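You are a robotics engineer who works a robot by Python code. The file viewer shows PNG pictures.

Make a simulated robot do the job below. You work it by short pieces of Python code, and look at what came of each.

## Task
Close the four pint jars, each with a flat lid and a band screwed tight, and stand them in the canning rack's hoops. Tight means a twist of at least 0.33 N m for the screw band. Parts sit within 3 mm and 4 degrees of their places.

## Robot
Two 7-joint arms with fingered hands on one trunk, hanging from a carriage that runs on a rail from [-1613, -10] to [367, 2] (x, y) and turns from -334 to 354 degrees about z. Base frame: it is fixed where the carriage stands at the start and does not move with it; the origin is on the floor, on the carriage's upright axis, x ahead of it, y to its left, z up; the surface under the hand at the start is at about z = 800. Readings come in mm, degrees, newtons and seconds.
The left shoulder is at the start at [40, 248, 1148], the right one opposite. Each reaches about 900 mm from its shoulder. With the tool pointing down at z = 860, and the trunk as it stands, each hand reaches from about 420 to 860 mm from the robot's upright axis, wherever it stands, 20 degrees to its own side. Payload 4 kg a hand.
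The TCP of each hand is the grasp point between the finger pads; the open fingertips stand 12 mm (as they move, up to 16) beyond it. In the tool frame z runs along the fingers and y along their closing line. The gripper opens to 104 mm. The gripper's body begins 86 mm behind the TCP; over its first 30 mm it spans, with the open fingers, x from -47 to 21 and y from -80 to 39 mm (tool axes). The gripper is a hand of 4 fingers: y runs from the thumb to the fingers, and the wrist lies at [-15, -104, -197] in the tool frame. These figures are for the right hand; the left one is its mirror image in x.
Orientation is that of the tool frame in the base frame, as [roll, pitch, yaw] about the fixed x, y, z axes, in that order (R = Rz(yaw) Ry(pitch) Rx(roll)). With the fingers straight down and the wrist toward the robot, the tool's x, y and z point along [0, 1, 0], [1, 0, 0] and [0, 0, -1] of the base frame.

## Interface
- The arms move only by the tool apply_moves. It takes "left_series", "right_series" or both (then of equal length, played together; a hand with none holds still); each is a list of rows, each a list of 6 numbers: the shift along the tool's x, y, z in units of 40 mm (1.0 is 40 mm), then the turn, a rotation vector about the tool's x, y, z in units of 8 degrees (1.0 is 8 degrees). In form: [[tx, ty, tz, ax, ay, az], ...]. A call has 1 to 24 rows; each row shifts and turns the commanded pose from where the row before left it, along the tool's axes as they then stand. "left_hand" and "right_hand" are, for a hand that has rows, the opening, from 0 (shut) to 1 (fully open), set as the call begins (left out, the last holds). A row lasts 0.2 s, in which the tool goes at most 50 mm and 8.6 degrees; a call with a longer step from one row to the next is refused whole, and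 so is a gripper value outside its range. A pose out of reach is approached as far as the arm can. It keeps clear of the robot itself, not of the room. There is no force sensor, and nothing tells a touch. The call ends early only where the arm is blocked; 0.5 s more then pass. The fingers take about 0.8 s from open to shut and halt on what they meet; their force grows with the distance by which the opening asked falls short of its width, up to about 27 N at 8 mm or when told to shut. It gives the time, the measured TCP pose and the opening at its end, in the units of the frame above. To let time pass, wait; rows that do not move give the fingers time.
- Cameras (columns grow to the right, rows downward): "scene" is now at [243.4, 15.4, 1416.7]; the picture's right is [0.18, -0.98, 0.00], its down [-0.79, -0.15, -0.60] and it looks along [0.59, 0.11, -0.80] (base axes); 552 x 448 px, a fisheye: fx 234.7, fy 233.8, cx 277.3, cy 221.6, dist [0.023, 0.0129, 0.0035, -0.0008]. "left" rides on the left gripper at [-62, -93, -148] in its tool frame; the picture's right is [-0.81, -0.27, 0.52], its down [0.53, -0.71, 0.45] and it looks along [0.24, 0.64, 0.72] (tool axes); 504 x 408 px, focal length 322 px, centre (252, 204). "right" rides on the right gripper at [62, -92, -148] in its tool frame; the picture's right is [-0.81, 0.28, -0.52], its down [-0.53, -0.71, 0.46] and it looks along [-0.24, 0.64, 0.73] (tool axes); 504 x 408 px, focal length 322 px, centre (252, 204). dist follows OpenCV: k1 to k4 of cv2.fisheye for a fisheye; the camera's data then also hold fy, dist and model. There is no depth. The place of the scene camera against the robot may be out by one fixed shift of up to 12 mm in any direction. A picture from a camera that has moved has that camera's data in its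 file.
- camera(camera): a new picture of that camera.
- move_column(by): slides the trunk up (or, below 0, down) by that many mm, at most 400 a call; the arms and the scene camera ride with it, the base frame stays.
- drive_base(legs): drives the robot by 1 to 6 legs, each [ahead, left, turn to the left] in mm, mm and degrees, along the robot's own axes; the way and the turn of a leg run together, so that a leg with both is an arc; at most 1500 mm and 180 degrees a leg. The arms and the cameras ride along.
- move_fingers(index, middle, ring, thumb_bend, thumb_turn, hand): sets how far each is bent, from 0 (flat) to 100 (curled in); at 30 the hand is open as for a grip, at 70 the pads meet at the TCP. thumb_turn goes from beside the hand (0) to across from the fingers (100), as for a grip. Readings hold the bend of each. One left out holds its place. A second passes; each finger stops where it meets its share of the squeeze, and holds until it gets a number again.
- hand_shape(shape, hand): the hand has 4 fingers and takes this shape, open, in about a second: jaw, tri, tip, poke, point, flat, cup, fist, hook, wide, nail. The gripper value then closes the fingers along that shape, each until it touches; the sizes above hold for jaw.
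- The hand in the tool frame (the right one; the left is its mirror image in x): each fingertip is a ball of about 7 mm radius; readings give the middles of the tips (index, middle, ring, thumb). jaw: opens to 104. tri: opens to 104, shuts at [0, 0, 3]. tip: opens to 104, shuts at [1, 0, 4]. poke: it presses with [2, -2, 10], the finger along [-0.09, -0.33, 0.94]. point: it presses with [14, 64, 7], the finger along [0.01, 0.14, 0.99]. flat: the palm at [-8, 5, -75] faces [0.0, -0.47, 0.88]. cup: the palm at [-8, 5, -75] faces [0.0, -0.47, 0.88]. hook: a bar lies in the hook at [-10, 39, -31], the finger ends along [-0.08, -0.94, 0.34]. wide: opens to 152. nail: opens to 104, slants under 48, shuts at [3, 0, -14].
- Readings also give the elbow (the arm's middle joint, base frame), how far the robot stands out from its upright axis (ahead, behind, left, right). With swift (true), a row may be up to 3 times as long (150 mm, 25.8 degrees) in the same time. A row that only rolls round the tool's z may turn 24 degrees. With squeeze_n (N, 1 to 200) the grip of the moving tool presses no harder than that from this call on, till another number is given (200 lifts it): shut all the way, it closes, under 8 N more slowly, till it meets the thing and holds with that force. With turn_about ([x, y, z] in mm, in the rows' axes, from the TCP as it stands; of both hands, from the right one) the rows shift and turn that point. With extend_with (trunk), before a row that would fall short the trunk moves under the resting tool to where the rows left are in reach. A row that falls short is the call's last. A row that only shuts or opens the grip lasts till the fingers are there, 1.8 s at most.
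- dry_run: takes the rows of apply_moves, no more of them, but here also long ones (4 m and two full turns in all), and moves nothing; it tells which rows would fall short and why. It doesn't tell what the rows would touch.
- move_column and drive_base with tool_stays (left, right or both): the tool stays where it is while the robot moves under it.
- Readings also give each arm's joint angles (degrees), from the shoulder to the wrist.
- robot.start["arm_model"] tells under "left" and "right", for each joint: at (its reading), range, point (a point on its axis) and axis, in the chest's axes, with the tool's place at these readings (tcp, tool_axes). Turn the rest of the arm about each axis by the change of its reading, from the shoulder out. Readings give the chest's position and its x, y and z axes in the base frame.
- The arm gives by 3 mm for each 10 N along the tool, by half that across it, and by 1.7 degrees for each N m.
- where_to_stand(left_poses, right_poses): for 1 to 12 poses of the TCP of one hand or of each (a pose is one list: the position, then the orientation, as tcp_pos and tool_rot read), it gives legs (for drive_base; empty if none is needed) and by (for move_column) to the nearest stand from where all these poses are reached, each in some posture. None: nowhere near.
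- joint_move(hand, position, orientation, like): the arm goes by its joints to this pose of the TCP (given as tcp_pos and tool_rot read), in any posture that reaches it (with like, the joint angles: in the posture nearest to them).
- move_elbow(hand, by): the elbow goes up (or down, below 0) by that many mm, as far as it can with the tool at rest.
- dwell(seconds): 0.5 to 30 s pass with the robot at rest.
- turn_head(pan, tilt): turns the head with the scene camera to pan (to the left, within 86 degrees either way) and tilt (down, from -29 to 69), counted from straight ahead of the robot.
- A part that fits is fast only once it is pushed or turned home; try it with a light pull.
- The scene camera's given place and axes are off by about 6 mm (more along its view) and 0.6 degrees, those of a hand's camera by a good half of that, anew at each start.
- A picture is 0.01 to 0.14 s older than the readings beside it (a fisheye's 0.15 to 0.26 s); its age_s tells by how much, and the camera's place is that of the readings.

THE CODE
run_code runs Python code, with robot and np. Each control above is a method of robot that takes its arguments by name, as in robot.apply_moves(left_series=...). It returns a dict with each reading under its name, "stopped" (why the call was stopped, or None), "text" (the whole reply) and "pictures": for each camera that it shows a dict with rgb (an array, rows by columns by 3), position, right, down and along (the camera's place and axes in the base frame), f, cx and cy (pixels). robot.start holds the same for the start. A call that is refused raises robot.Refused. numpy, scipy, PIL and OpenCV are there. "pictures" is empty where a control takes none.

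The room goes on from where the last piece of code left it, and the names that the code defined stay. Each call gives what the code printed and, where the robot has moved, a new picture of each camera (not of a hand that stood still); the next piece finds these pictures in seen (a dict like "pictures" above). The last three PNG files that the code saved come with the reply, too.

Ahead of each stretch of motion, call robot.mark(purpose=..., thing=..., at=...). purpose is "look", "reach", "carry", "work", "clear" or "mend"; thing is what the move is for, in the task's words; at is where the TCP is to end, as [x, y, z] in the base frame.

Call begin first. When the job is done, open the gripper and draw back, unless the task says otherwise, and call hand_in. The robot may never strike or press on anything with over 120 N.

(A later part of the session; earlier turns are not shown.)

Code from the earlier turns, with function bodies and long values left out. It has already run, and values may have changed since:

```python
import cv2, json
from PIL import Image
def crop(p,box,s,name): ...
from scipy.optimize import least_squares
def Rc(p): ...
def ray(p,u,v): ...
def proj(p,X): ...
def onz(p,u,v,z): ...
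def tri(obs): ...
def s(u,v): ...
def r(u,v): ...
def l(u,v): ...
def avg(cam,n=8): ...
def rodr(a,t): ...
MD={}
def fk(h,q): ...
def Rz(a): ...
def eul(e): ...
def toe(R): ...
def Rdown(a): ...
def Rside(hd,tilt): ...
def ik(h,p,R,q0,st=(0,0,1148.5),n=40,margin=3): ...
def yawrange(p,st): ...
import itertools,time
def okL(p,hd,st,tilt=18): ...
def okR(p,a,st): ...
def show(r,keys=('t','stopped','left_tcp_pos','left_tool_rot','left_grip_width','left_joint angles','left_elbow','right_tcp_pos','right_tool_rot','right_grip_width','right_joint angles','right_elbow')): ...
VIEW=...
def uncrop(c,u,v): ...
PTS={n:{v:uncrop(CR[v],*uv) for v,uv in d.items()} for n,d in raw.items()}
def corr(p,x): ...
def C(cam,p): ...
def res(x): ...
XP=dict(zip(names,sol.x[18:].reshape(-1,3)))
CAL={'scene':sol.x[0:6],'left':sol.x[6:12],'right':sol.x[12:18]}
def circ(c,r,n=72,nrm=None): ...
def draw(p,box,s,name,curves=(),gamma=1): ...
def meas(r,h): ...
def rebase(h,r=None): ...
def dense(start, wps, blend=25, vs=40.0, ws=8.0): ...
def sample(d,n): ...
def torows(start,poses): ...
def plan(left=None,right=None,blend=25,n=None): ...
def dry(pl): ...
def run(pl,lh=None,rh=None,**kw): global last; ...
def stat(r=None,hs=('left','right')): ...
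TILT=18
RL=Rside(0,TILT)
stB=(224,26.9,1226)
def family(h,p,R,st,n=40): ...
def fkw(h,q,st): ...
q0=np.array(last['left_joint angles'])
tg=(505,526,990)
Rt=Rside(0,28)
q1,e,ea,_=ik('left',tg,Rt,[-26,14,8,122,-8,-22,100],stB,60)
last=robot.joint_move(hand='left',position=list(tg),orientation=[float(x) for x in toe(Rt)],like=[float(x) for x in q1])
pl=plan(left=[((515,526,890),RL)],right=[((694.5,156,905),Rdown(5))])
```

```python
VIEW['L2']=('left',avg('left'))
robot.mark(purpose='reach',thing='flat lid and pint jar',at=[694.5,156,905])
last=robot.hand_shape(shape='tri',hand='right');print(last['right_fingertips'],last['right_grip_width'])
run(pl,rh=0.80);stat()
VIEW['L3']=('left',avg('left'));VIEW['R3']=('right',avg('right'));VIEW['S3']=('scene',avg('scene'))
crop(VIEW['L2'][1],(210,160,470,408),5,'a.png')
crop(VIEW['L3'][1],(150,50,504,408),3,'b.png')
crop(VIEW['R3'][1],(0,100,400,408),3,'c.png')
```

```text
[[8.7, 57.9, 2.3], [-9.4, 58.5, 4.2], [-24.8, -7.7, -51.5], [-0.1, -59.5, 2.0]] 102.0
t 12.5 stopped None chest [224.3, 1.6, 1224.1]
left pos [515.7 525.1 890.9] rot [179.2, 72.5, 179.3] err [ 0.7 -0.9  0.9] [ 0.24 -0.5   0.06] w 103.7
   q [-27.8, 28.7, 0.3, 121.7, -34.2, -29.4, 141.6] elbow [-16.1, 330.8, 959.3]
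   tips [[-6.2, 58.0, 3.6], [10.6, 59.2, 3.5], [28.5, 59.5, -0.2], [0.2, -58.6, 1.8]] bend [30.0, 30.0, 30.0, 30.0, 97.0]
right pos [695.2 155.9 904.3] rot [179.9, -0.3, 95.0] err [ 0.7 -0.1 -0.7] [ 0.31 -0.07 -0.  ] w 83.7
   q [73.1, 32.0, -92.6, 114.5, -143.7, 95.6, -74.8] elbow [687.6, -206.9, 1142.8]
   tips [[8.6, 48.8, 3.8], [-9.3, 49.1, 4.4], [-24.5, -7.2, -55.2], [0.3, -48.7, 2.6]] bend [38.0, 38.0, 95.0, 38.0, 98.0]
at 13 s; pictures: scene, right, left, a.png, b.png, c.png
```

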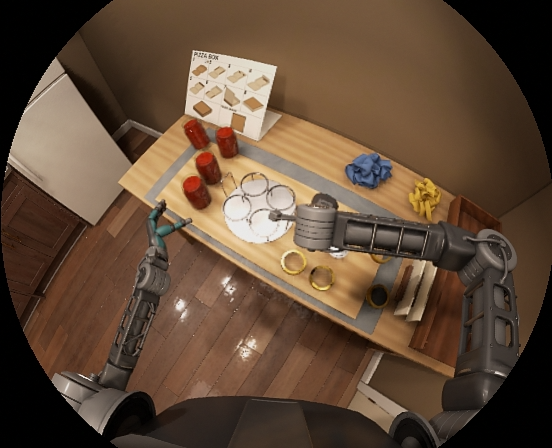

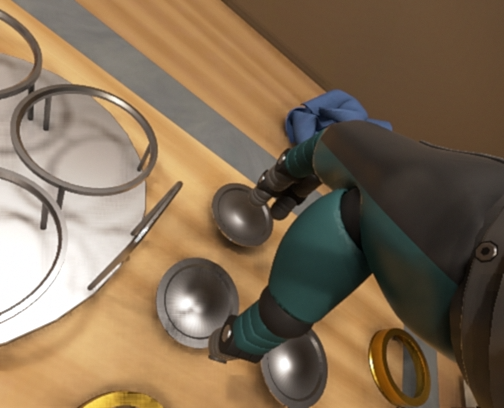

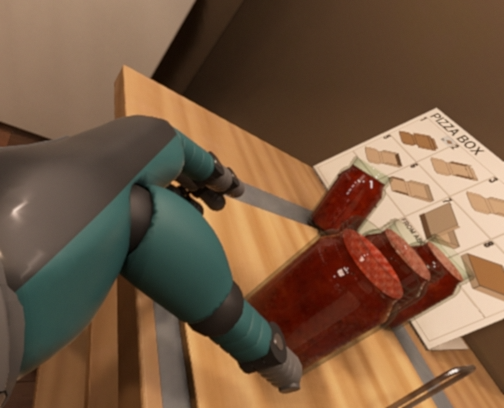

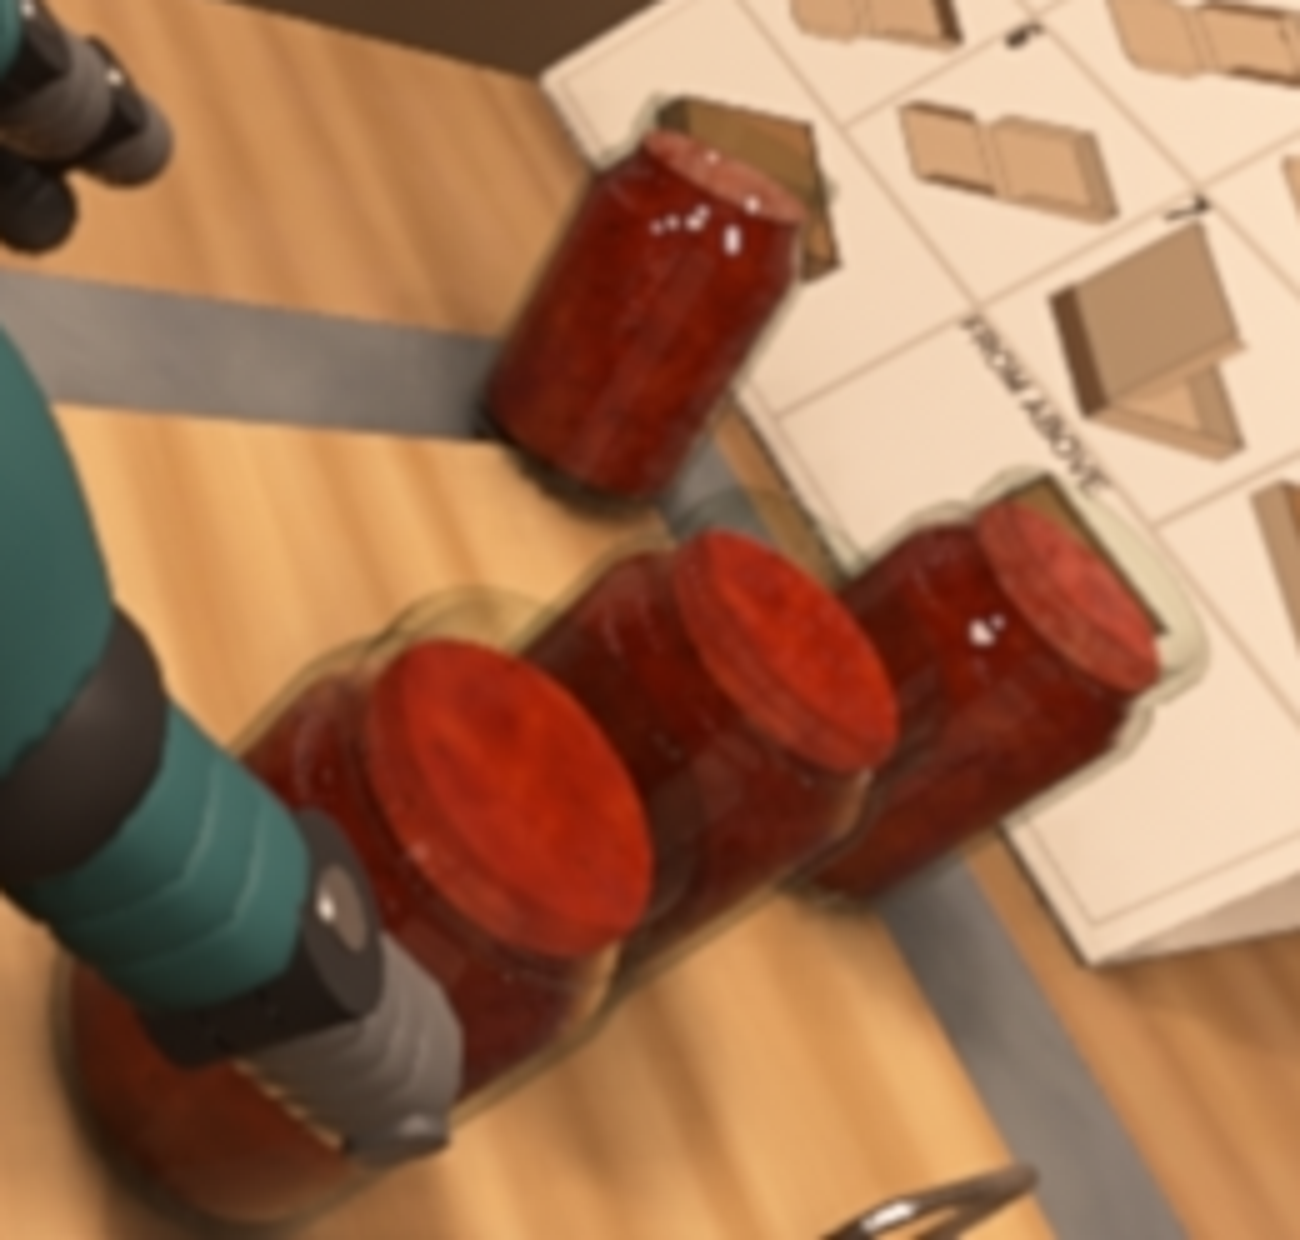

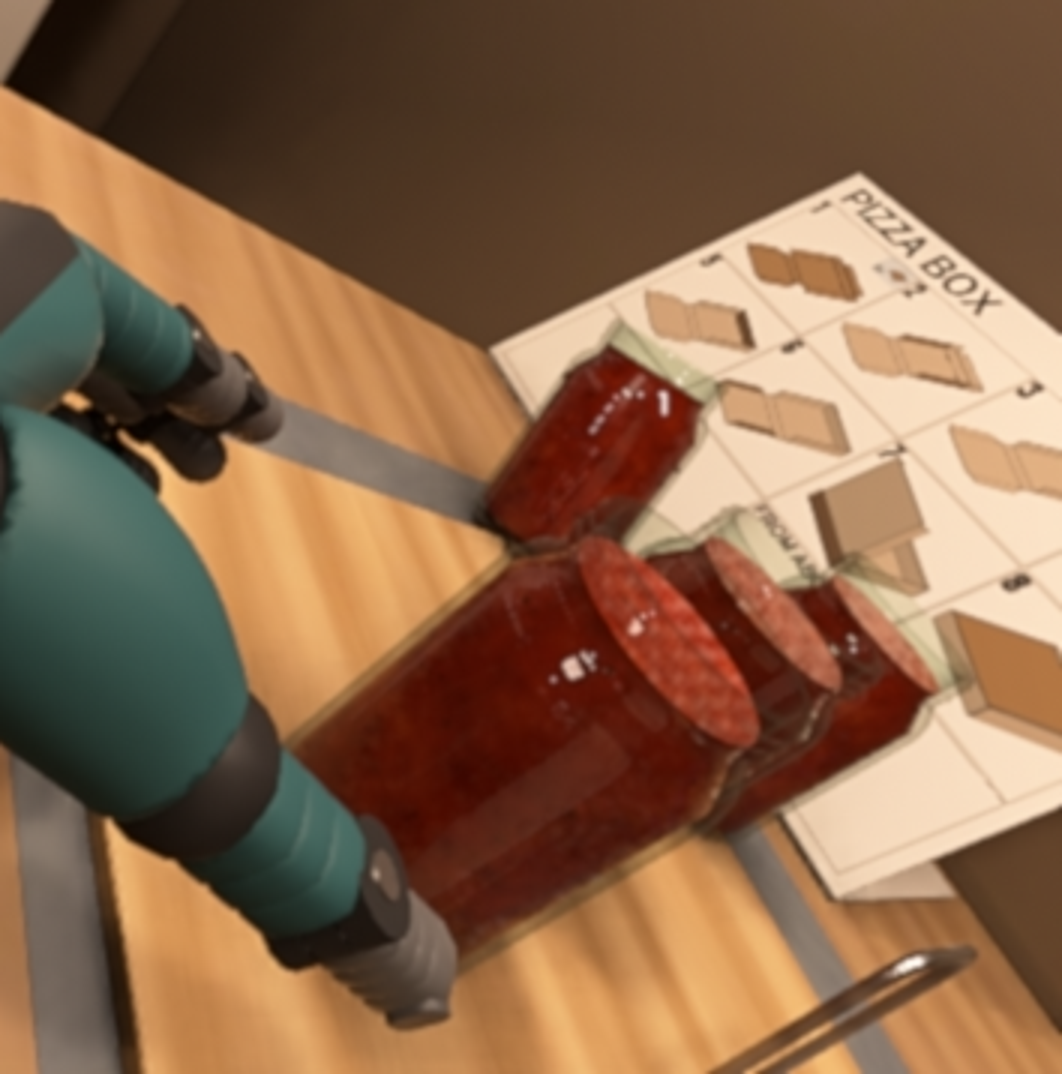

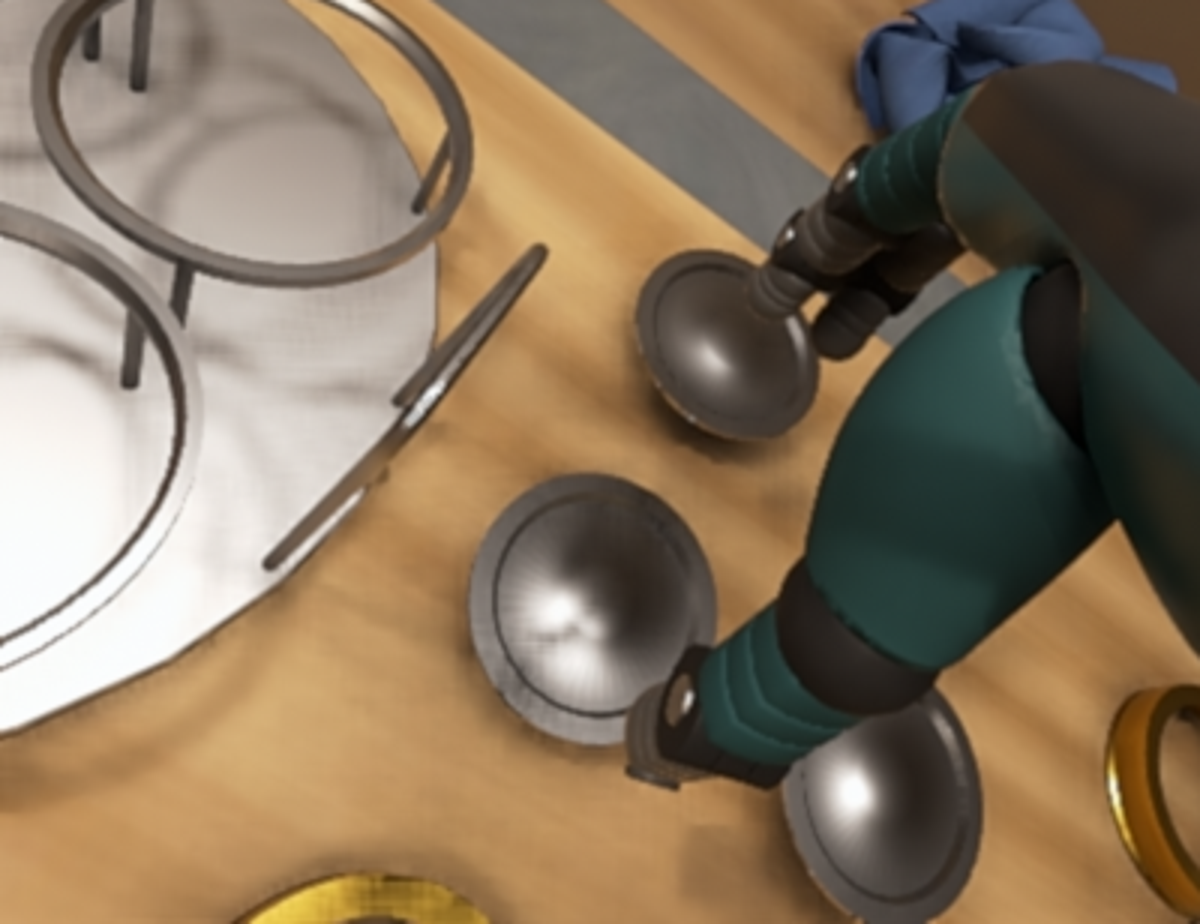

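```python
from scipy.ndimage import map_coordinates, gaussian_filter
def edges(p,c,r,k=3.,n=90,mode='any',sig=0.7,thr=4,nrm=None,ang=None):
    img=np.asarray(p['rgb'],float)
    if mode=='red': ch=[img[...,0]-0.5*(img[...,1]+img[...,2])]
    else: ch=[img[...,i] for i in range(3)]
    ch=[gaussian_filter(x,sig) for x in ch]
    P=circ(c,r,n,nrm);uv=proj(p,P);tg=np.roll(uv,-1,0)-np.roll(uv,1,0);tg/=np.linalg.norm(tg,axis=1)[:,None]
    nr=np.stack([tg[:,1],-tg[:,0]],1);nr*=np.sign(((uv-uv.mean(0))*nr).sum(1))[:,None]
    ts=np.arange(-k-.5,k+.51,.25);out=[]
    for i,(a,b) in enumerate(zip(uv,nr)):
        if ang is not None and not any((i*360/n-a0)%360<=(a1-a0)%360 for a0,a1 in ang): continue
        q=a+ts[:,None]*b
        if q.min()<1 or q[:,0].max()>img.shape[1]-2 or q[:,1].max()>img.shape[0]-2: continue
        pr=np.array([map_coordinates(x,[q[:,1],q[:,0]],order=3,prefilter=False) for x in ch])
        g=np.gradient(pr,.25,axis=1)
        if mode=='red': m=-g[0]
        elif mode=='dark': m=g.mean(0)     # darker inside
        elif mode=='bright': m=-g.mean(0)
        else: m=np.sqrt((g**2).mean(0))
        j=np.argmax(m[2:-2])+2
        if m[j]<thr or m[j]<m[j-1] or m[j]<m[j+1]: continue
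        d=0.5*(m[j-1]-m[j+1])/(m[j-1]-2*m[j]+m[j+1]-1e-9)
        out.append(a+(ts[j]+.25*d)*b)
    return np.array(out).reshape(-1,2)
def rays(p,uv):
    uv=np.asarray(uv,float)
    if p.get('model')=='fisheye':
        K=np.array([[p['f'],0,p['cx']],[0,p['fy'],p['cy']],[0,0,1.]])
        xy=cv2.fisheye.undistortPoints(uv.reshape(-1,1,2).copy(),K,np.array(p['dist'],float)).reshape(-1,2)
    else: xy=(uv-[p['cx'],p['cy']])/p['f']
    return np.c_[xy,np.ones(len(xy))]@Rc(p)
def cres(p,uv,c,r,nrm=None):
    # pixel distance of edge points from the projected circle
    d=rays(p,uv);o=np.array(p['position'],float);c=np.array(c,float)
    N=np.eye(3) if nrm is None else nrm
    ol=(o-c)@N;dl=d@N;X=ol+dl*(-ol[2]/dl[:,2])[:,None];t=np.arctan2(X[:,1],X[:,0])
    f=lambda t:proj(p,c+np.stack([r*np.cos(t),r*np.sin(t),0*t],1)@N.T)
    for it in range(2):
        a=f(t);tg=(f(t+1e-3)-a)/1e-3
        t=t+np.clip(((uv-a)*tg).sum(1)/(tg**2).sum(1),-.2,.2)
    a=f(t);tg=f(t+1e-3)-a;tg/=np.linalg.norm(tg,axis=1)[:,None]
    return (uv-a)[:,0]*tg[:,1]-(uv-a)[:,1]*tg[:,0]
def fit1(p,c,r,k=3,mode='any',fixr=False,**kw):
    c=np.array(c,float)
    for kk in (k,max(1.5,k/2),1.2):
        uv=edges(p,c,r,kk,mode=mode,**kw)
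        if len(uv)<10: return c,r,uv,9
        f=lambda x:cres(p,uv,[x[0],x[1],c[2]],r if fixr else x[2])
        s_=least_squares(f,[c[0],c[1],r],loss='cauchy',f_scale=.3);c[:2]=s_.x[:2]
        if not fixr:r=s_.x[2]
    ok=np.abs(s_.fun)<.6
    return c,r,uv[ok],np.sqrt(np.mean(s_.fun[ok]**2))
def V(v): return C(*VIEW[v])
EDG={}
for n,vs in {'lidNL':'R0 L0 R3 S0 S1','lidFL':'R0 L0 R1 R3 S0 S1','lidNR':'R0 R3 S0 S1','lidFR':'R0 L0 S0 S1'}.items():
    for v in vs.split():
        c,r_,uv,e=fit1(V(v),XP[n],34,3 if v[0]!='S' else 1.5);print(n,v,c,round(r_,2),len(uv),round(e,2));EDG[n,v]=uv
for n,vs in {'J1':'L1 L2 L3 S0 S1','J2':'L1 L2 L3 S0 S1','J3':'L1 L2 R1 S0 S1'}.items():
    for v in vs.split():
        c,r_,uv,e=fit1(V(v),[*XP[n][:2],914],29,3 if v[0]!='S' else 1.5,mode='red');print(n,v,c,round(r_,2),len(uv),round(e,2));EDG[n,v]=uv
def drawuv(p,box,s,name,uvs):
    a=np.clip(np.asarray(p['rgb'],float),0,255)[box[1]:box[3],box[0]:box[2]].astype(np.float32)
    im=np.clip(cv2.resize(a,None,fx=s,fy=s,interpolation=cv2.INTER_CUBIC),0,255).astype(np.uint8).copy()
    cols=[(0,255,0),(0,255,255),(255,0,255),(0,120,255),(255,255,255)]
    for i,uv in enumerate(uvs):
        for u,v in (np.array(uv).reshape(-1,2)-box[:2]+.5)*s-.5: cv2.circle(im,(int(round(u)),int(round(v))),2,cols[i%5],-1)
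    Image.fromarray(im).save(name)
drawuv(V('R3'),(140,170,340,408),5,'a.png',[u for (n,v),u in EDG.items() if v=='R3'])
drawuv(V('L3'),(300,200,480,340),7,'b.png',[u for (n,v),u in EDG.items() if v=='L3'])
drawuv(V('L2'),(260,240,460,370),6,'c.png',[u for (n,v),u in EDG.items() if v=='L2'])
```

```text
lidNL R0 [696.47 155.95 821.59] 33.85 90 0.13
lidNL L0 [696.32 156.4  821.59] 33.71 90 0.16
lidNL R3 [696.27 153.79 821.59] 33.9 74 0.22
lidNL S0 [695.19 156.94 821.59] 33.38 76 0.22
lidNL S1 [693.35 155.19 821.59] 32.11 79 0.25
lidFL R0 [791.44 157.   822.12] 33.78 85 0.24
lidFL L0 [791.69 157.74 822.12] 33.45 77 0.2
lidFL R1 [788.68 158.63 822.12] 31.1 56 0.25
lidFL R3 [791.23 155.32 822.12] 33.87 62 0.28
lidFL S0 [789.77 158.1  822.12] 33.17 66 0.17
lidFL S1 [789.11 156.55 822.12] 33.38 84 0.25
lidNR R0 [697.29  60.52 822.06] 33.79 90 0.12
lidNR R3 [696.85  58.64 822.06] 34.18 47 0.17
lidNR S0 [696.06  61.49 822.06] 33.33 71 0.23
lidNR S1 [695.92  59.84 822.06] 32.97 90 0.18
lidFR R0 [791.07  61.58 824.39] 33.43 86 0.2
lidFR L0 [791.59  62.94 824.39] 33.1 69 0.23
lidFR S0 [789.48  62.28 824.39] 33.24 69 0.13
lidFR S1 [789.54  61.97 824.39] 32.91 87 0.21
J1 L1 [611.05 527.53 914.  ] 29.21 85 0.18
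J1 L2 [611.27 528.27 914.  ] 29.4 73 0.25
J1 L3 [615.18 528.67 914.  ] 29.79 79 0.27
J1 S0 [610.06 528.42 914.  ] 27.26 90 0.14
J1 S1 [610.34 527.17 914.  ] 27.85 90 0.15
J2 L1 [705.94 556.91 914.  ] 28.69 90 0.23
J2 L2 [707.17 557.46 914.  ] 29.26 87 0.23
J2 L3 [711.8 557.4 914. ] 28.92 72 0.28
J2 S0 [706.65 559.1  914.  ] 26.91 90 0.17
J2 S1 [705.53 556.77 914.  ] 27.39 90 0.12
J3 L1 [834.5  575.24 914.  ] 28.23 73 0.29
J3 L2 [837.4  575.62 914.  ] 29.05 80 0.28
J3 R1 [835.05 572.9  914.  ] 28.86 74 0.2
J3 S0 [833.61 575.84 914.  ] 25.69 78 0.19
J3 S1 [833.05 573.93 914.  ] 27.32 71 0.14
at 13 s; pictures: a.png, b.png, c.png
```

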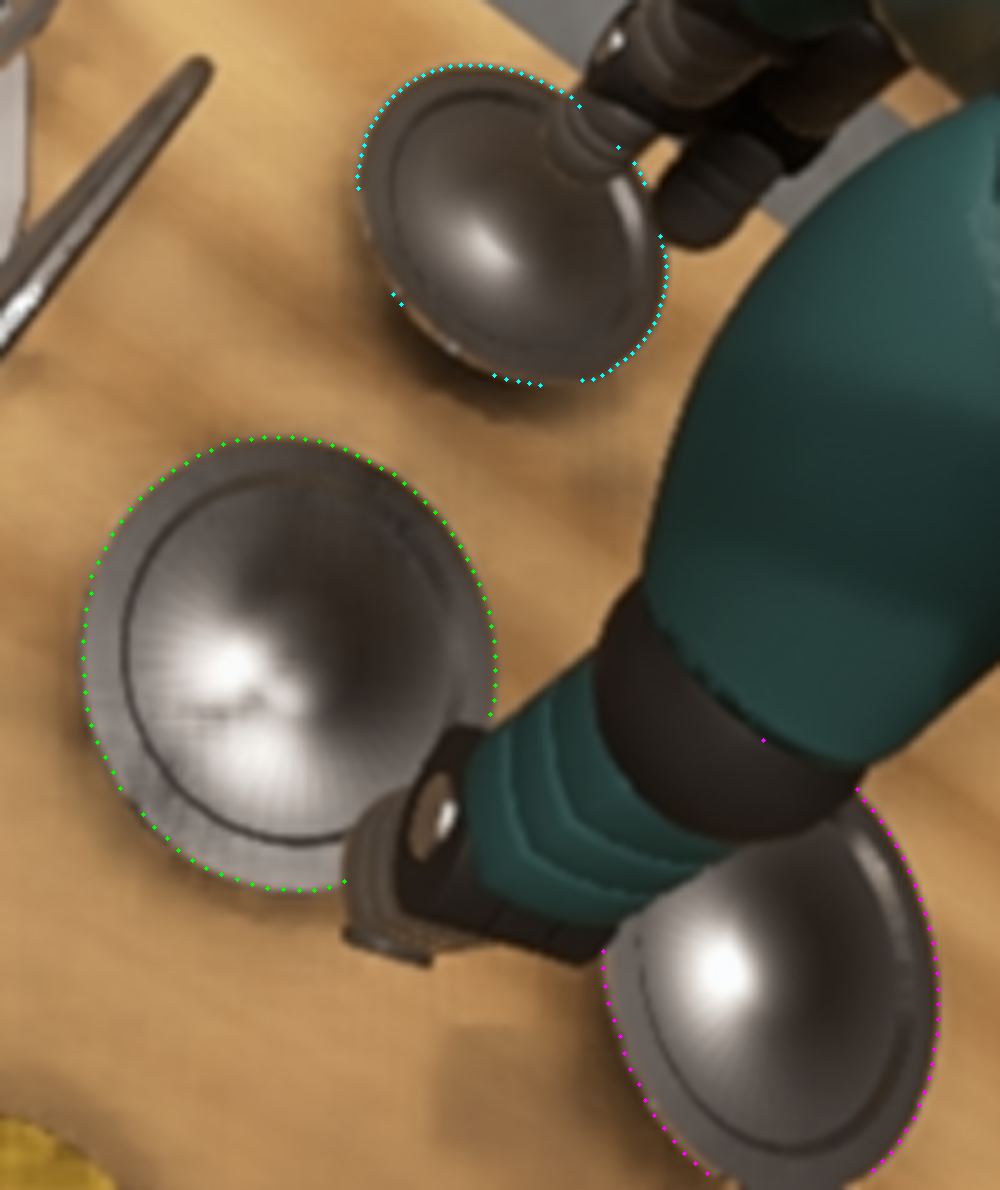

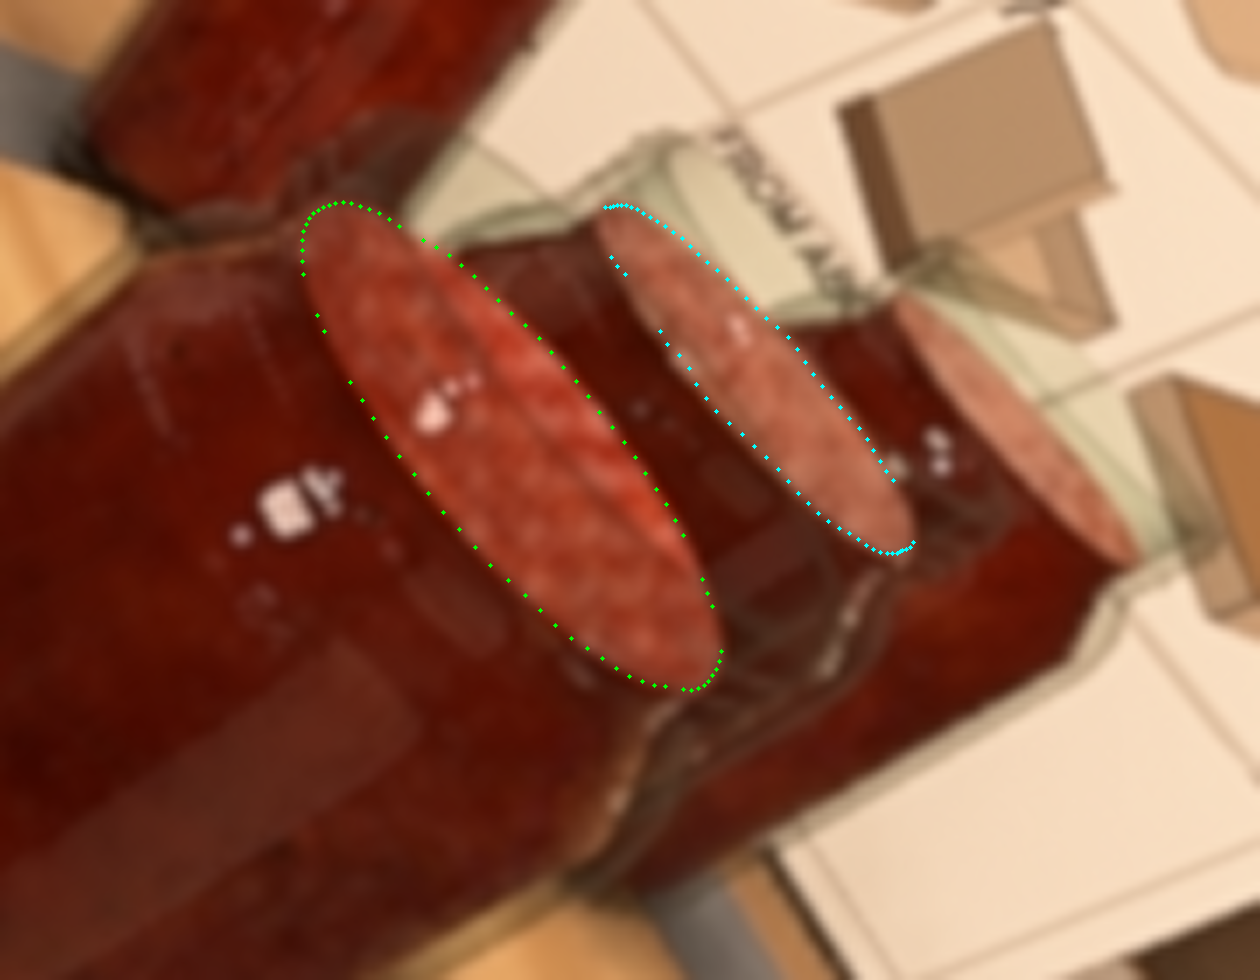

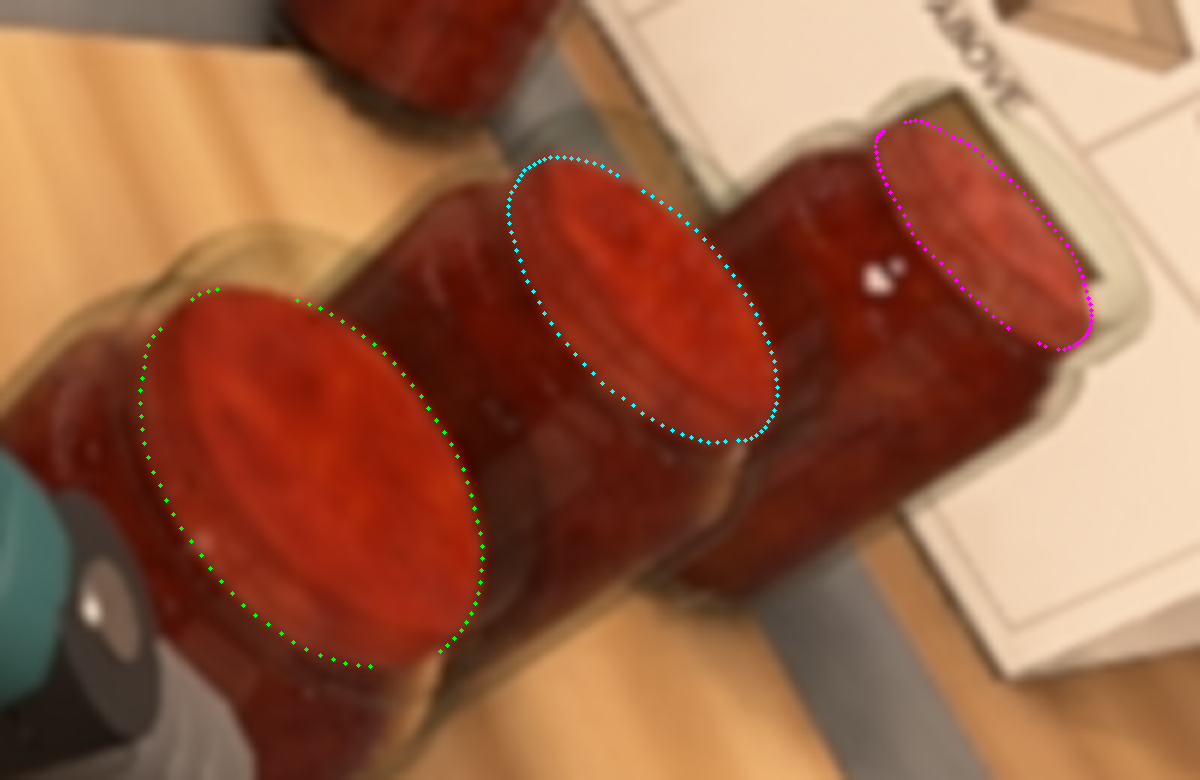

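```python
PTS['sign'].update(L2=uncrop((210,160,5),1090,963),L3=uncrop((150,50,3),833,899))
PTS['signL']=dict(L2=uncrop((210,160,5),540,78),L3=uncrop((150,50,3),490,349));XP['signL']=np.array([900,900,800.])
# circles: name -> (z group, radius group)
CG={n:('lid','lid') for n in('lidNL','lidFL','lidNR','lidFR')};CG.update({n:('sauce','sauce') for n in('J1','J2','J3')})
ZG={'lid':822.,'sauce':915.};RG={'lid':34.,'sauce':29.3}
EDG.pop(('lidFL','R1'))
DV={}
def bundle(verbose=True,zprior=800.):
    global CAL
    pn=[n for n in PTS if n not in CG];cn=[n for n in CG if any(k[0]==n for k in EDG)]
    vn=[v for v in VIEW if any(k[1]==v for k in EDG) or any(v in PTS[n] for n in pn)]
    zn=list(ZG);rn=list(RG);cams=['scene','left','right']
    bn=sorted({(CG[n][1],VIEW[v][0]) for n,v in EDG})
    parts=[np.concatenate([CAL[c] for c in cams]),np.concatenate([DV.get(v,np.zeros(6)) for v in vn]),np.concatenate([XP[n] for n in pn]),np.concatenate([XP[n][:2] for n in cn]),np.array([ZG[k] for k in zn]),np.array([RG[k] for k in rn]),np.zeros(len(bn))]
    ix=np.cumsum([0]+[len(p) for p in parts]);x0=np.concatenate(parts)
    E={k:uv[::max(1,len(uv)//24)] for k,uv in EDG.items()}
    def blocks(x):
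        cal,dv,X,cxy,z,rr,b=[x[ix[i]:ix[i+1]] for i in range(7)]
        cal=cal.reshape(3,6);dv=dv.reshape(-1,6);X=X.reshape(-1,3);cxy=cxy.reshape(-1,2)
        Vw={v:corr(VIEW[v][1],cal[cams.index(VIEW[v][0])]+dv[i]) for i,v in enumerate(vn)};o=[]
        for j,(n,P) in enumerate(zip(pn,X)):
            for v,uv in PTS[n].items():
                ci=cams.index(VIEW[v][0]);vi=vn.index(v)
                o.append(((proj(Vw[v],P)[0]-uv)/0.6,[*range(ci*6,ci*6+6),*range(ix[1]+vi*6,ix[1]+vi*6+6),*range(ix[2]+3*j,ix[2]+3*j+3)],(n,v)))
            if n[0]=='t': o.append((np.array([(P[2]-zprior)/3]),[ix[2]+3*j+2],(n,'z')))
        for (n,v),uv in E.items():
            j=cn.index(n);zi=zn.index(CG[n][0]);ri=rn.index(CG[n][1]);bi=bn.index((CG[n][1],VIEW[v][0]));ci=cams.index(VIEW[v][0]);vi=vn.index(v)
            o.append(((cres(Vw[v],uv,[*cxy[j],z[zi]],rr[ri])+b[bi])/0.7,[*range(ci*6,ci*6+6),*range(ix[1]+vi*6,ix[1]+vi*6+6),ix[3]+2*j,ix[3]+2*j+1,ix[4]+zi,ix[5]+ri,ix[6]+bi],(n,v)))
        sg=np.r_[[8]*3,[.5]*3,[2.5]*3,[.3]*3,[2.5]*3,[.3]*3]
        o.append((cal.ravel()/sg,list(range(18)),'cal'))
        for i in range(len(vn)): o.append((dv[i]/np.r_[[.35]*3,[.08]*3],list(range(ix[1]+i*6,ix[1]+i*6+6)),vn[i]))
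        o.append((b/.4,list(range(ix[6],ix[7])),'b'))
        o.append(((z-parts[4])/30,list(range(ix[4],ix[5])),'z'));o.append(((rr-parts[5])/10,list(range(ix[5],ix[6])),'r'))
        return o
    B=blocks(x0);from scipy.sparse import lil_matrix
    sp=lil_matrix((sum(len(b[0]) for b in B),len(x0)),dtype=int);k=0
    for b in B: sp[k:k+len(b[0]),b[1]]=1;k+=len(b[0])
    from scipy.optimize._numdiff import approx_derivative,group_columns
    f=lambda x:np.concatenate([b[0] for b in blocks(x)]);g=group_columns(sp);x=x0.copy()
    for it in range(5):
        r_=f(x);Jm=approx_derivative(f,x,method='2-point',abs_step=1e-3,sparsity=(sp,g),f0=r_).toarray()
        w=1/np.sqrt(1+(r_/2)**2);Hh=Jm.T@(Jm*w[:,None]);dx=-np.linalg.solve(Hh,Jm.T@(r_*w));x+=dx
        if np.abs(dx).max()<.02:break
    sd=np.sqrt(np.diag(np.linalg.inv(Hh)))
    cal,dv,X,cxy,z,rr,b=[x[ix[i]:ix[i+1]] for i in range(7)]
    CAL={c:cal[i*6:i*6+6].copy() for i,c in enumerate(cams)}
    for i,v in enumerate(vn):DV[v]=dv[i*6:i*6+6].copy()
    for n,P in zip(pn,X.reshape(-1,3)):XP[n]=P.copy()
    ZG.update(zip(zn,z));RG.update(zip(rn,rr))
    for n,P in zip(cn,cxy.reshape(-1,2)):XP[n]=np.r_[P,ZG[CG[n][0]]]
    if verbose:
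        print(cal.reshape(3,6));print('sd',sd[:18].reshape(3,6));print('z',dict(zip(zn,z.round(2))),sd[ix[4]:ix[5]]);print('r',dict(zip(rn,rr.round(2))),dict(zip(bn,b.round(2))))
        for j,n in enumerate(cn):print(n,XP[n],sd[ix[3]+2*j:ix[3]+2*j+2])
        print('worst',sorted([(round(float(np.sqrt(np.mean(b_[0]**2))),2),b_[2]) for b_ in blocks(x)],key=lambda a:-a[0])[:6])
t0=time.time();bundle();print(time.time()-t0)
for n in PTS:
    if n not in CG: print(n,XP[n])
```

```text
[[ 2.71  1.56 -5.46 -0.24 -0.04 -0.54]
 [ 2.35  0.99  1.91  0.28 -0.05  0.11]
 [-1.22  0.52 -4.95  0.02  0.25 -0.05]]
sd [[2.21 2.29 1.66 0.17 0.16 0.13]
 [0.99 0.93 1.65 0.1  0.13 0.13]
 [1.29 1.24 1.43 0.14 0.11 0.13]]
z {'lid': np.float64(825.06), 'sauce': np.float64(917.19)} [1.6  1.18]
r {'lid': np.float64(33.39), 'sauce': np.float64(28.85)} {('lid', 'left'): np.float64(-0.08), ('lid', 'right'): np.float64(0.15), ('lid', 'scene'): np.float64(-0.14), ('sauce', 'left'): np.float64(-0.11), ('sauce', 'right'): np.float64(-0.09), ('sauce', 'scene'): np.float64(-0.45)}
lidNL [692.63 156.5  825.06] [1.46 1.03]
lidFL [786.97 157.7  825.06] [1.64 1.09]
lidNR [693.35  61.87 825.06] [1.6  1.13]
lidFR [788.21  62.87 825.06] [1.77 1.18]
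J1 [609.65 525.39 917.19] [0.92 1.06]
J2 [703.9  553.99 917.19] [1.04 1.15]
J3 [831.26 571.32 917.19] [1.32 1.32]
worst [(1.35, ('J4', 'S1')), (1.0, ('hFL', 'R1')), (0.9, ('tbNR', 'S0')), (0.87, ('hFL', 'L0')), (0.8, ('tbNR', 'z')), (0.79, ('tbFR', 'S0'))]
5.334868907928467
hFL [730.91 384.12 858.71]
hFR [733.66 286.63 854.91]
hNL [634.46 382.14 856.47]
hNR [634.59 284.98 856.67]
tbFR [853.58 -81.99 800.73]
tbNR [532.9  -85.9  802.39]
tmFR [ 917.71 -148.95  799.21]
tbNL [523.44 695.74 799.43]
sign [937.74 512.78 801.43]
J4 [818.67 732.14 902.51]
b1 [587.7  155.02 819.58]
b2 [586.41  60.6  826.15]
b3 [753.4  -65.79 824.08]
b4 [ 622.54 -116.62  819.3 ]
handL [707.93 453.43 903.16]
signL [931.41 929.42 802.28]
at 13 s; pictures: none, as the robot has not moved
```

```python
pl=plan(left=[((608,525.8,861),RL,2)],right=[((693,156.2,826.5),Rdown(5),2)])
print(len(pl['left']),dry(pl))
robot.mark(purpose='reach',thing='flat lid and pint jar',at=[693,156,826.5])
run(pl);stat()
VIEW['L4']=('left',avg('left'));VIEW['R4']=('right',avg('right'))
for n,v,m in [('lidNL','R4','any'),('lidFL','R4','any'),('J1','L4','red'),('J2','L4','red')]:
    c,r_,uv,e=fit1(V(v),XP[n],RG[CG[n][1]],5,mode=m);print(n,v,c,round(r_,2),len(uv),round(e,2));EDG[n,v]=uv
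drawuv(V('R4'),(130,100,380,400),4,'a.png',[u for (n,v),u in EDG.items() if v=='R4'])
drawuv(V('L4'),(200,80,504,380),4,'b.png',[u for (n,v),u in EDG.items() if v=='L4'])
```

```text
5 every row is in reach
left fingertips at the last pose, as now bent (base frame): [[613.0, 585.0, 867.0], [608.0, 586.0, 850.0], [599.0, 587.0, 835.0], [610.0, 468.0, 861.0]]
right fingertips at the last pose, as now bent (base frame): [[742.0, 169.0, 822.0], [743.0, 151.0, 822.0], [689.0, 130.0, 881.0], [645.0, 152.0, 823.0]]
t 14.1 stopped None chest [224.3, 0.9, 1226.6]
left pos [608.8 527.  861.1] rot [179.5, 72.5, 179.6] err [0.8 1.2 0.1] [ 0.15 -0.5   0.08] w 103.7
   q [-9.8, 22.4, -9.6, 106.4, -37.9, -30.5, 139.8] elbow [74.2, 336.5, 922.4]
   tips [[-6.2, 58.0, 3.6], [10.6, 59.2, 3.5], [28.5, 59.5, -0.2], [0.2, -58.6, 1.8]] bend [30.0, 30.0, 30.0, 30.0, 97.0]
right pos [694.2 156.9 825.9] rot [179.9, -0.2, 95.0] err [ 1.2  0.7 -0.6] [ 0.21 -0.08 -0.  ] w 83.7
   q [67.4, 29.9, -98.3, 107.9, -151.1, 88.7, -71.6] elbow [675.4, -198.7, 1108.4]
   tips [[8.6, 48.8, 3.8], [-9.3, 49.1, 4.4], [-24.5, -7.2, -55.2], [0.3, -48.7, 2.6]] bend [38.0, 38.0, 95.0, 38.0, 98.0]
lidNL R4 [691.94 156.24 825.06] 32.74 46 0.21
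lidFL R4 [788.15 156.97 825.06] 33.61 38 0.21
J1 L4 [610.07 526.1  917.19] 28.85 79 0.26
J2 L4 [703.21 553.93 917.19] 28.65 84 0.29
at 14 s; pictures: scene, right, left, a.png, b.png
```

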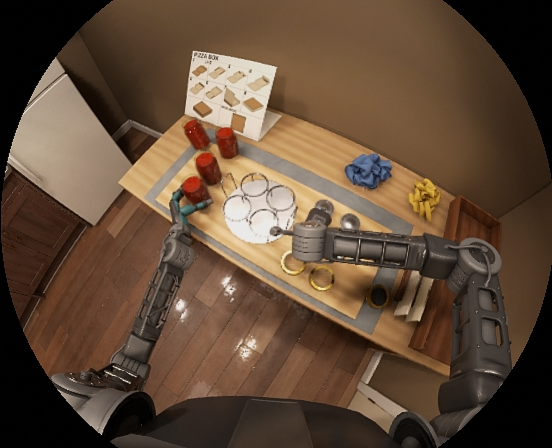

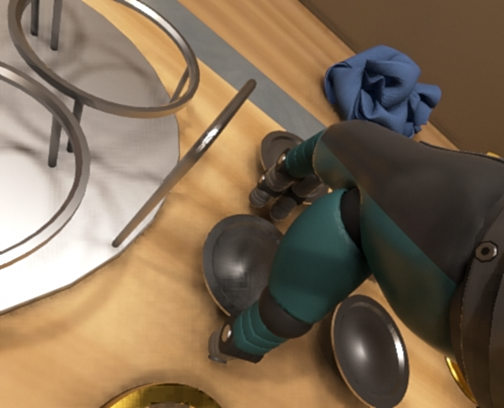

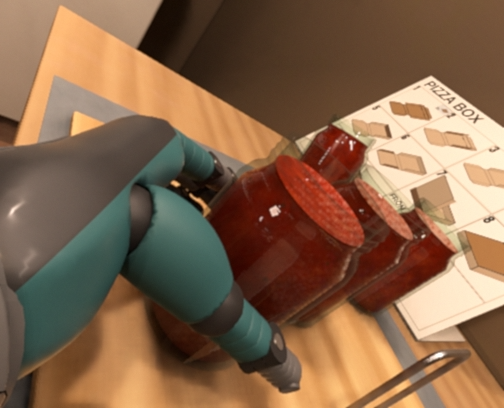

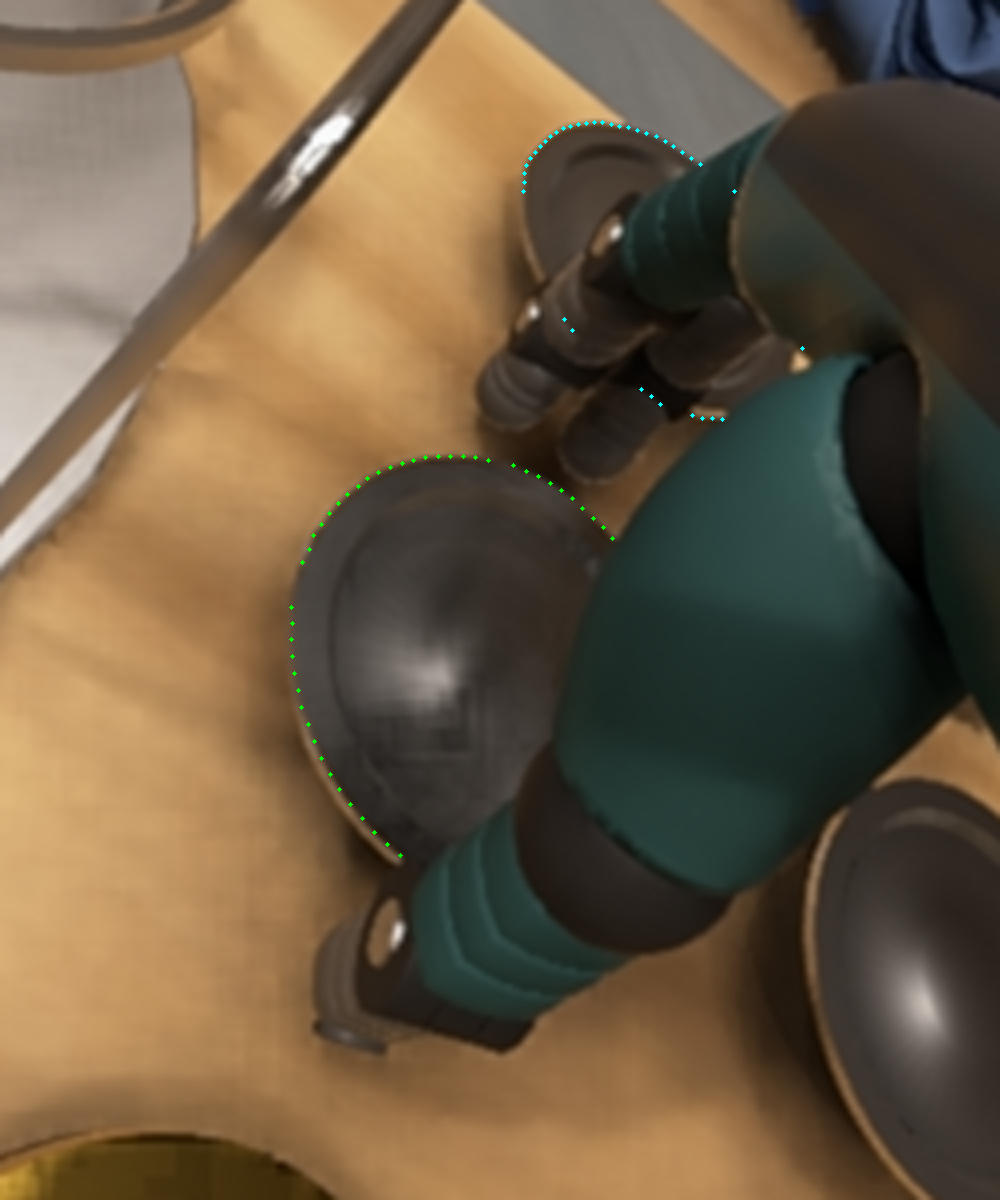

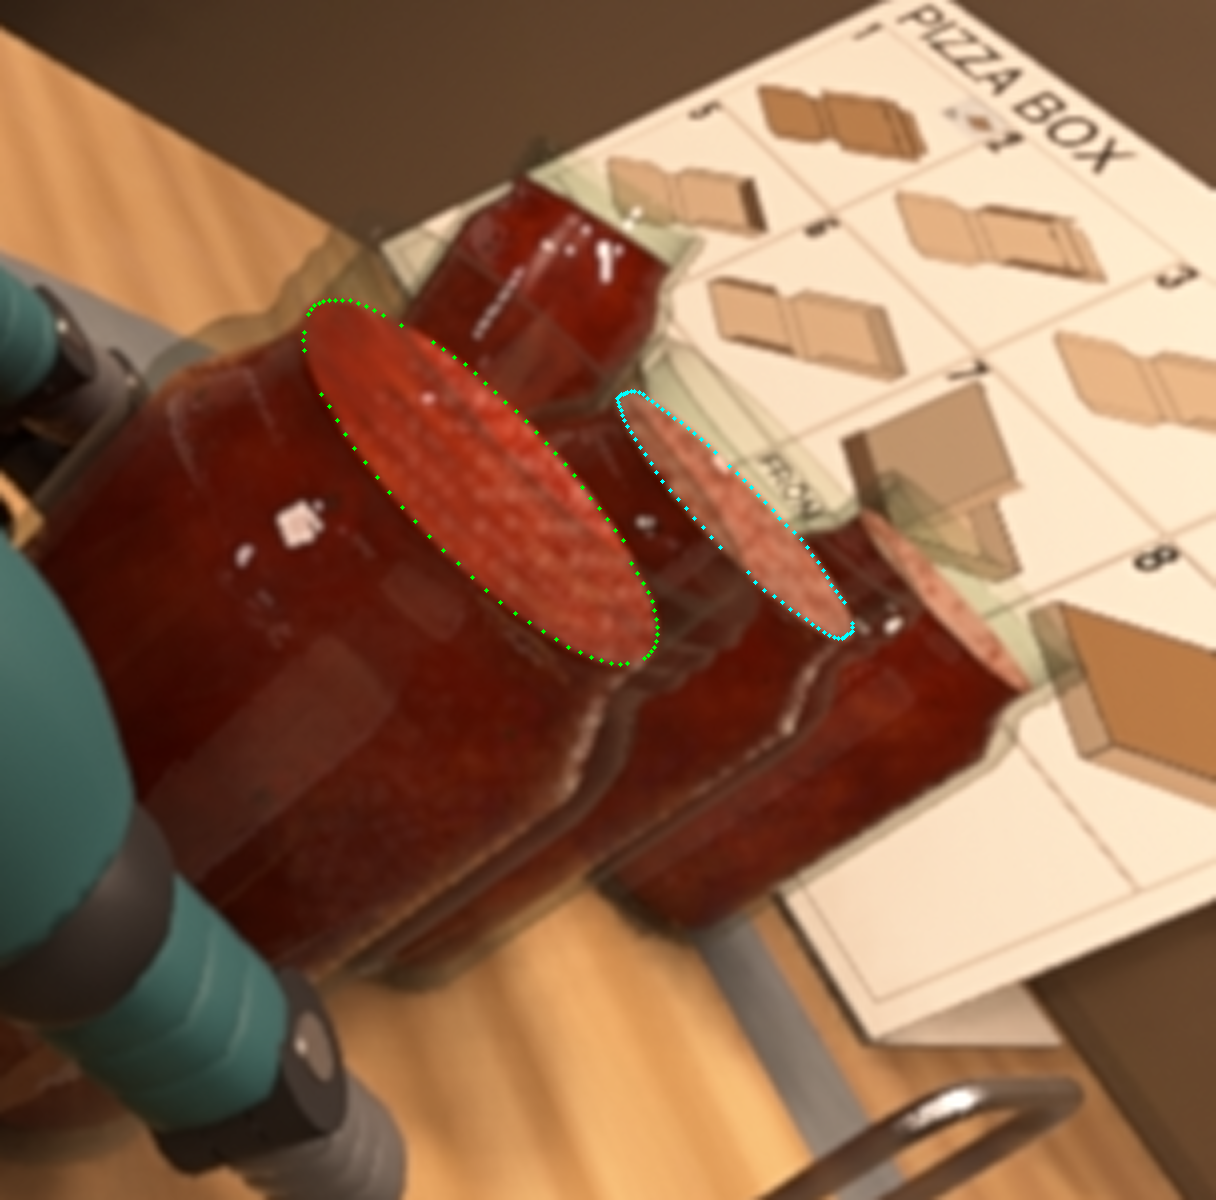

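```python
uv=EDG['lidFL','R4'];EDG['lidFL','R4']=uv[(uv[:,1]<150)&(uv[:,0]<308)]
PTS['sign']['L4']=uncrop((200,80,4),872,1041)
bundle()
def sph(p,c,r,n=40):
    d=np.array(c)-p['position'];d/=np.linalg.norm(d);a=np.cross(d,[0,0,1.]);a/=np.linalg.norm(a);b=np.cross(d,a)
    t=np.linspace(0,2*np.pi,n,endpoint=False);return c+r*(np.outer(np.cos(t),a)+np.outer(np.sin(t),b))
def tips(r,h):
    p,R=meas(r,h);return p+np.array(r[h+'_fingertips'])@R.T
p=V('R4');T=tips(last,'right');print(T)
draw(p,(190,160,330,380),6,'a.png',[sph(p,T[0],7),sph(p,T[1],7),sph(p,T[3],7)],gamma=.7)
p=V('L4');T=tips(last,'left');print(T);j=XP['J1']
draw(p,(190,110,420,340),6,'b.png',[sph(p,T[0],7),circ([j[0],j[1],929],32.5),circ([j[0],j[1],895],38)],gamma=.6)
```

```text
[[ 2.31  2.2  -4.96 -0.27 -0.05 -0.57]
 [ 2.32  1.57  1.86  0.22 -0.1   0.09]
 [-1.02 -0.06 -4.78  0.17  0.3  -0.07]]
sd [[2.17 2.26 1.59 0.17 0.16 0.13]
 [0.95 0.77 1.53 0.09 0.11 0.12]
 [1.15 1.15 1.4  0.12 0.09 0.12]]
z {'lid': np.float64(825.94), 'sauce': np.float64(917.35)} [1.48 1.12]
r {'lid': np.float64(32.69), 'sauce': np.float64(28.7)} {('lid', 'left'): np.float64(0.26), ('lid', 'right'): np.float64(0.57), ('lid', 'scene'): np.float64(0.04), ('sauce', 'left'): np.float64(-0.01), ('sauce', 'right'): np.float64(-0.03), ('sauce', 'scene'): np.float64(-0.42)}
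lidNL [691.66 156.32 825.94] [1.36 0.98]
lidFL [785.95 157.69 825.94] [1.5  1.03]
lidNR [692.41  62.01 825.94] [1.49 1.05]
lidFR [787.01  62.9  825.94] [1.62 1.1 ]
J1 [609.42 524.97 917.35] [0.87 1.02]
J2 [703.51 553.48 917.35] [0.94 1.08]
J3 [830.9  570.75 917.35] [1.16 1.23]
worst [(1.36, ('J4', 'S1')), (1.06, ('hFL', 'R1')), (0.99, ('tbNR', 'S0')), (0.92, ('hFL', 'L0')), (0.87, ('tbFR', 'S0')), (0.86, ('tbNR', 'z'))]
[[742.07 169.73 822.22]
 [743.93 151.93 821.55]
 [689.08 131.67 881.  ]
 [645.66 152.96 823.22]]
[[614.02 584.99 866.08]
 [608.87 586.23 850.09]
 [599.96 586.56 834.14]
 [610.54 468.4  860.21]]
at 14 s; pictures: a.png, b.png
```

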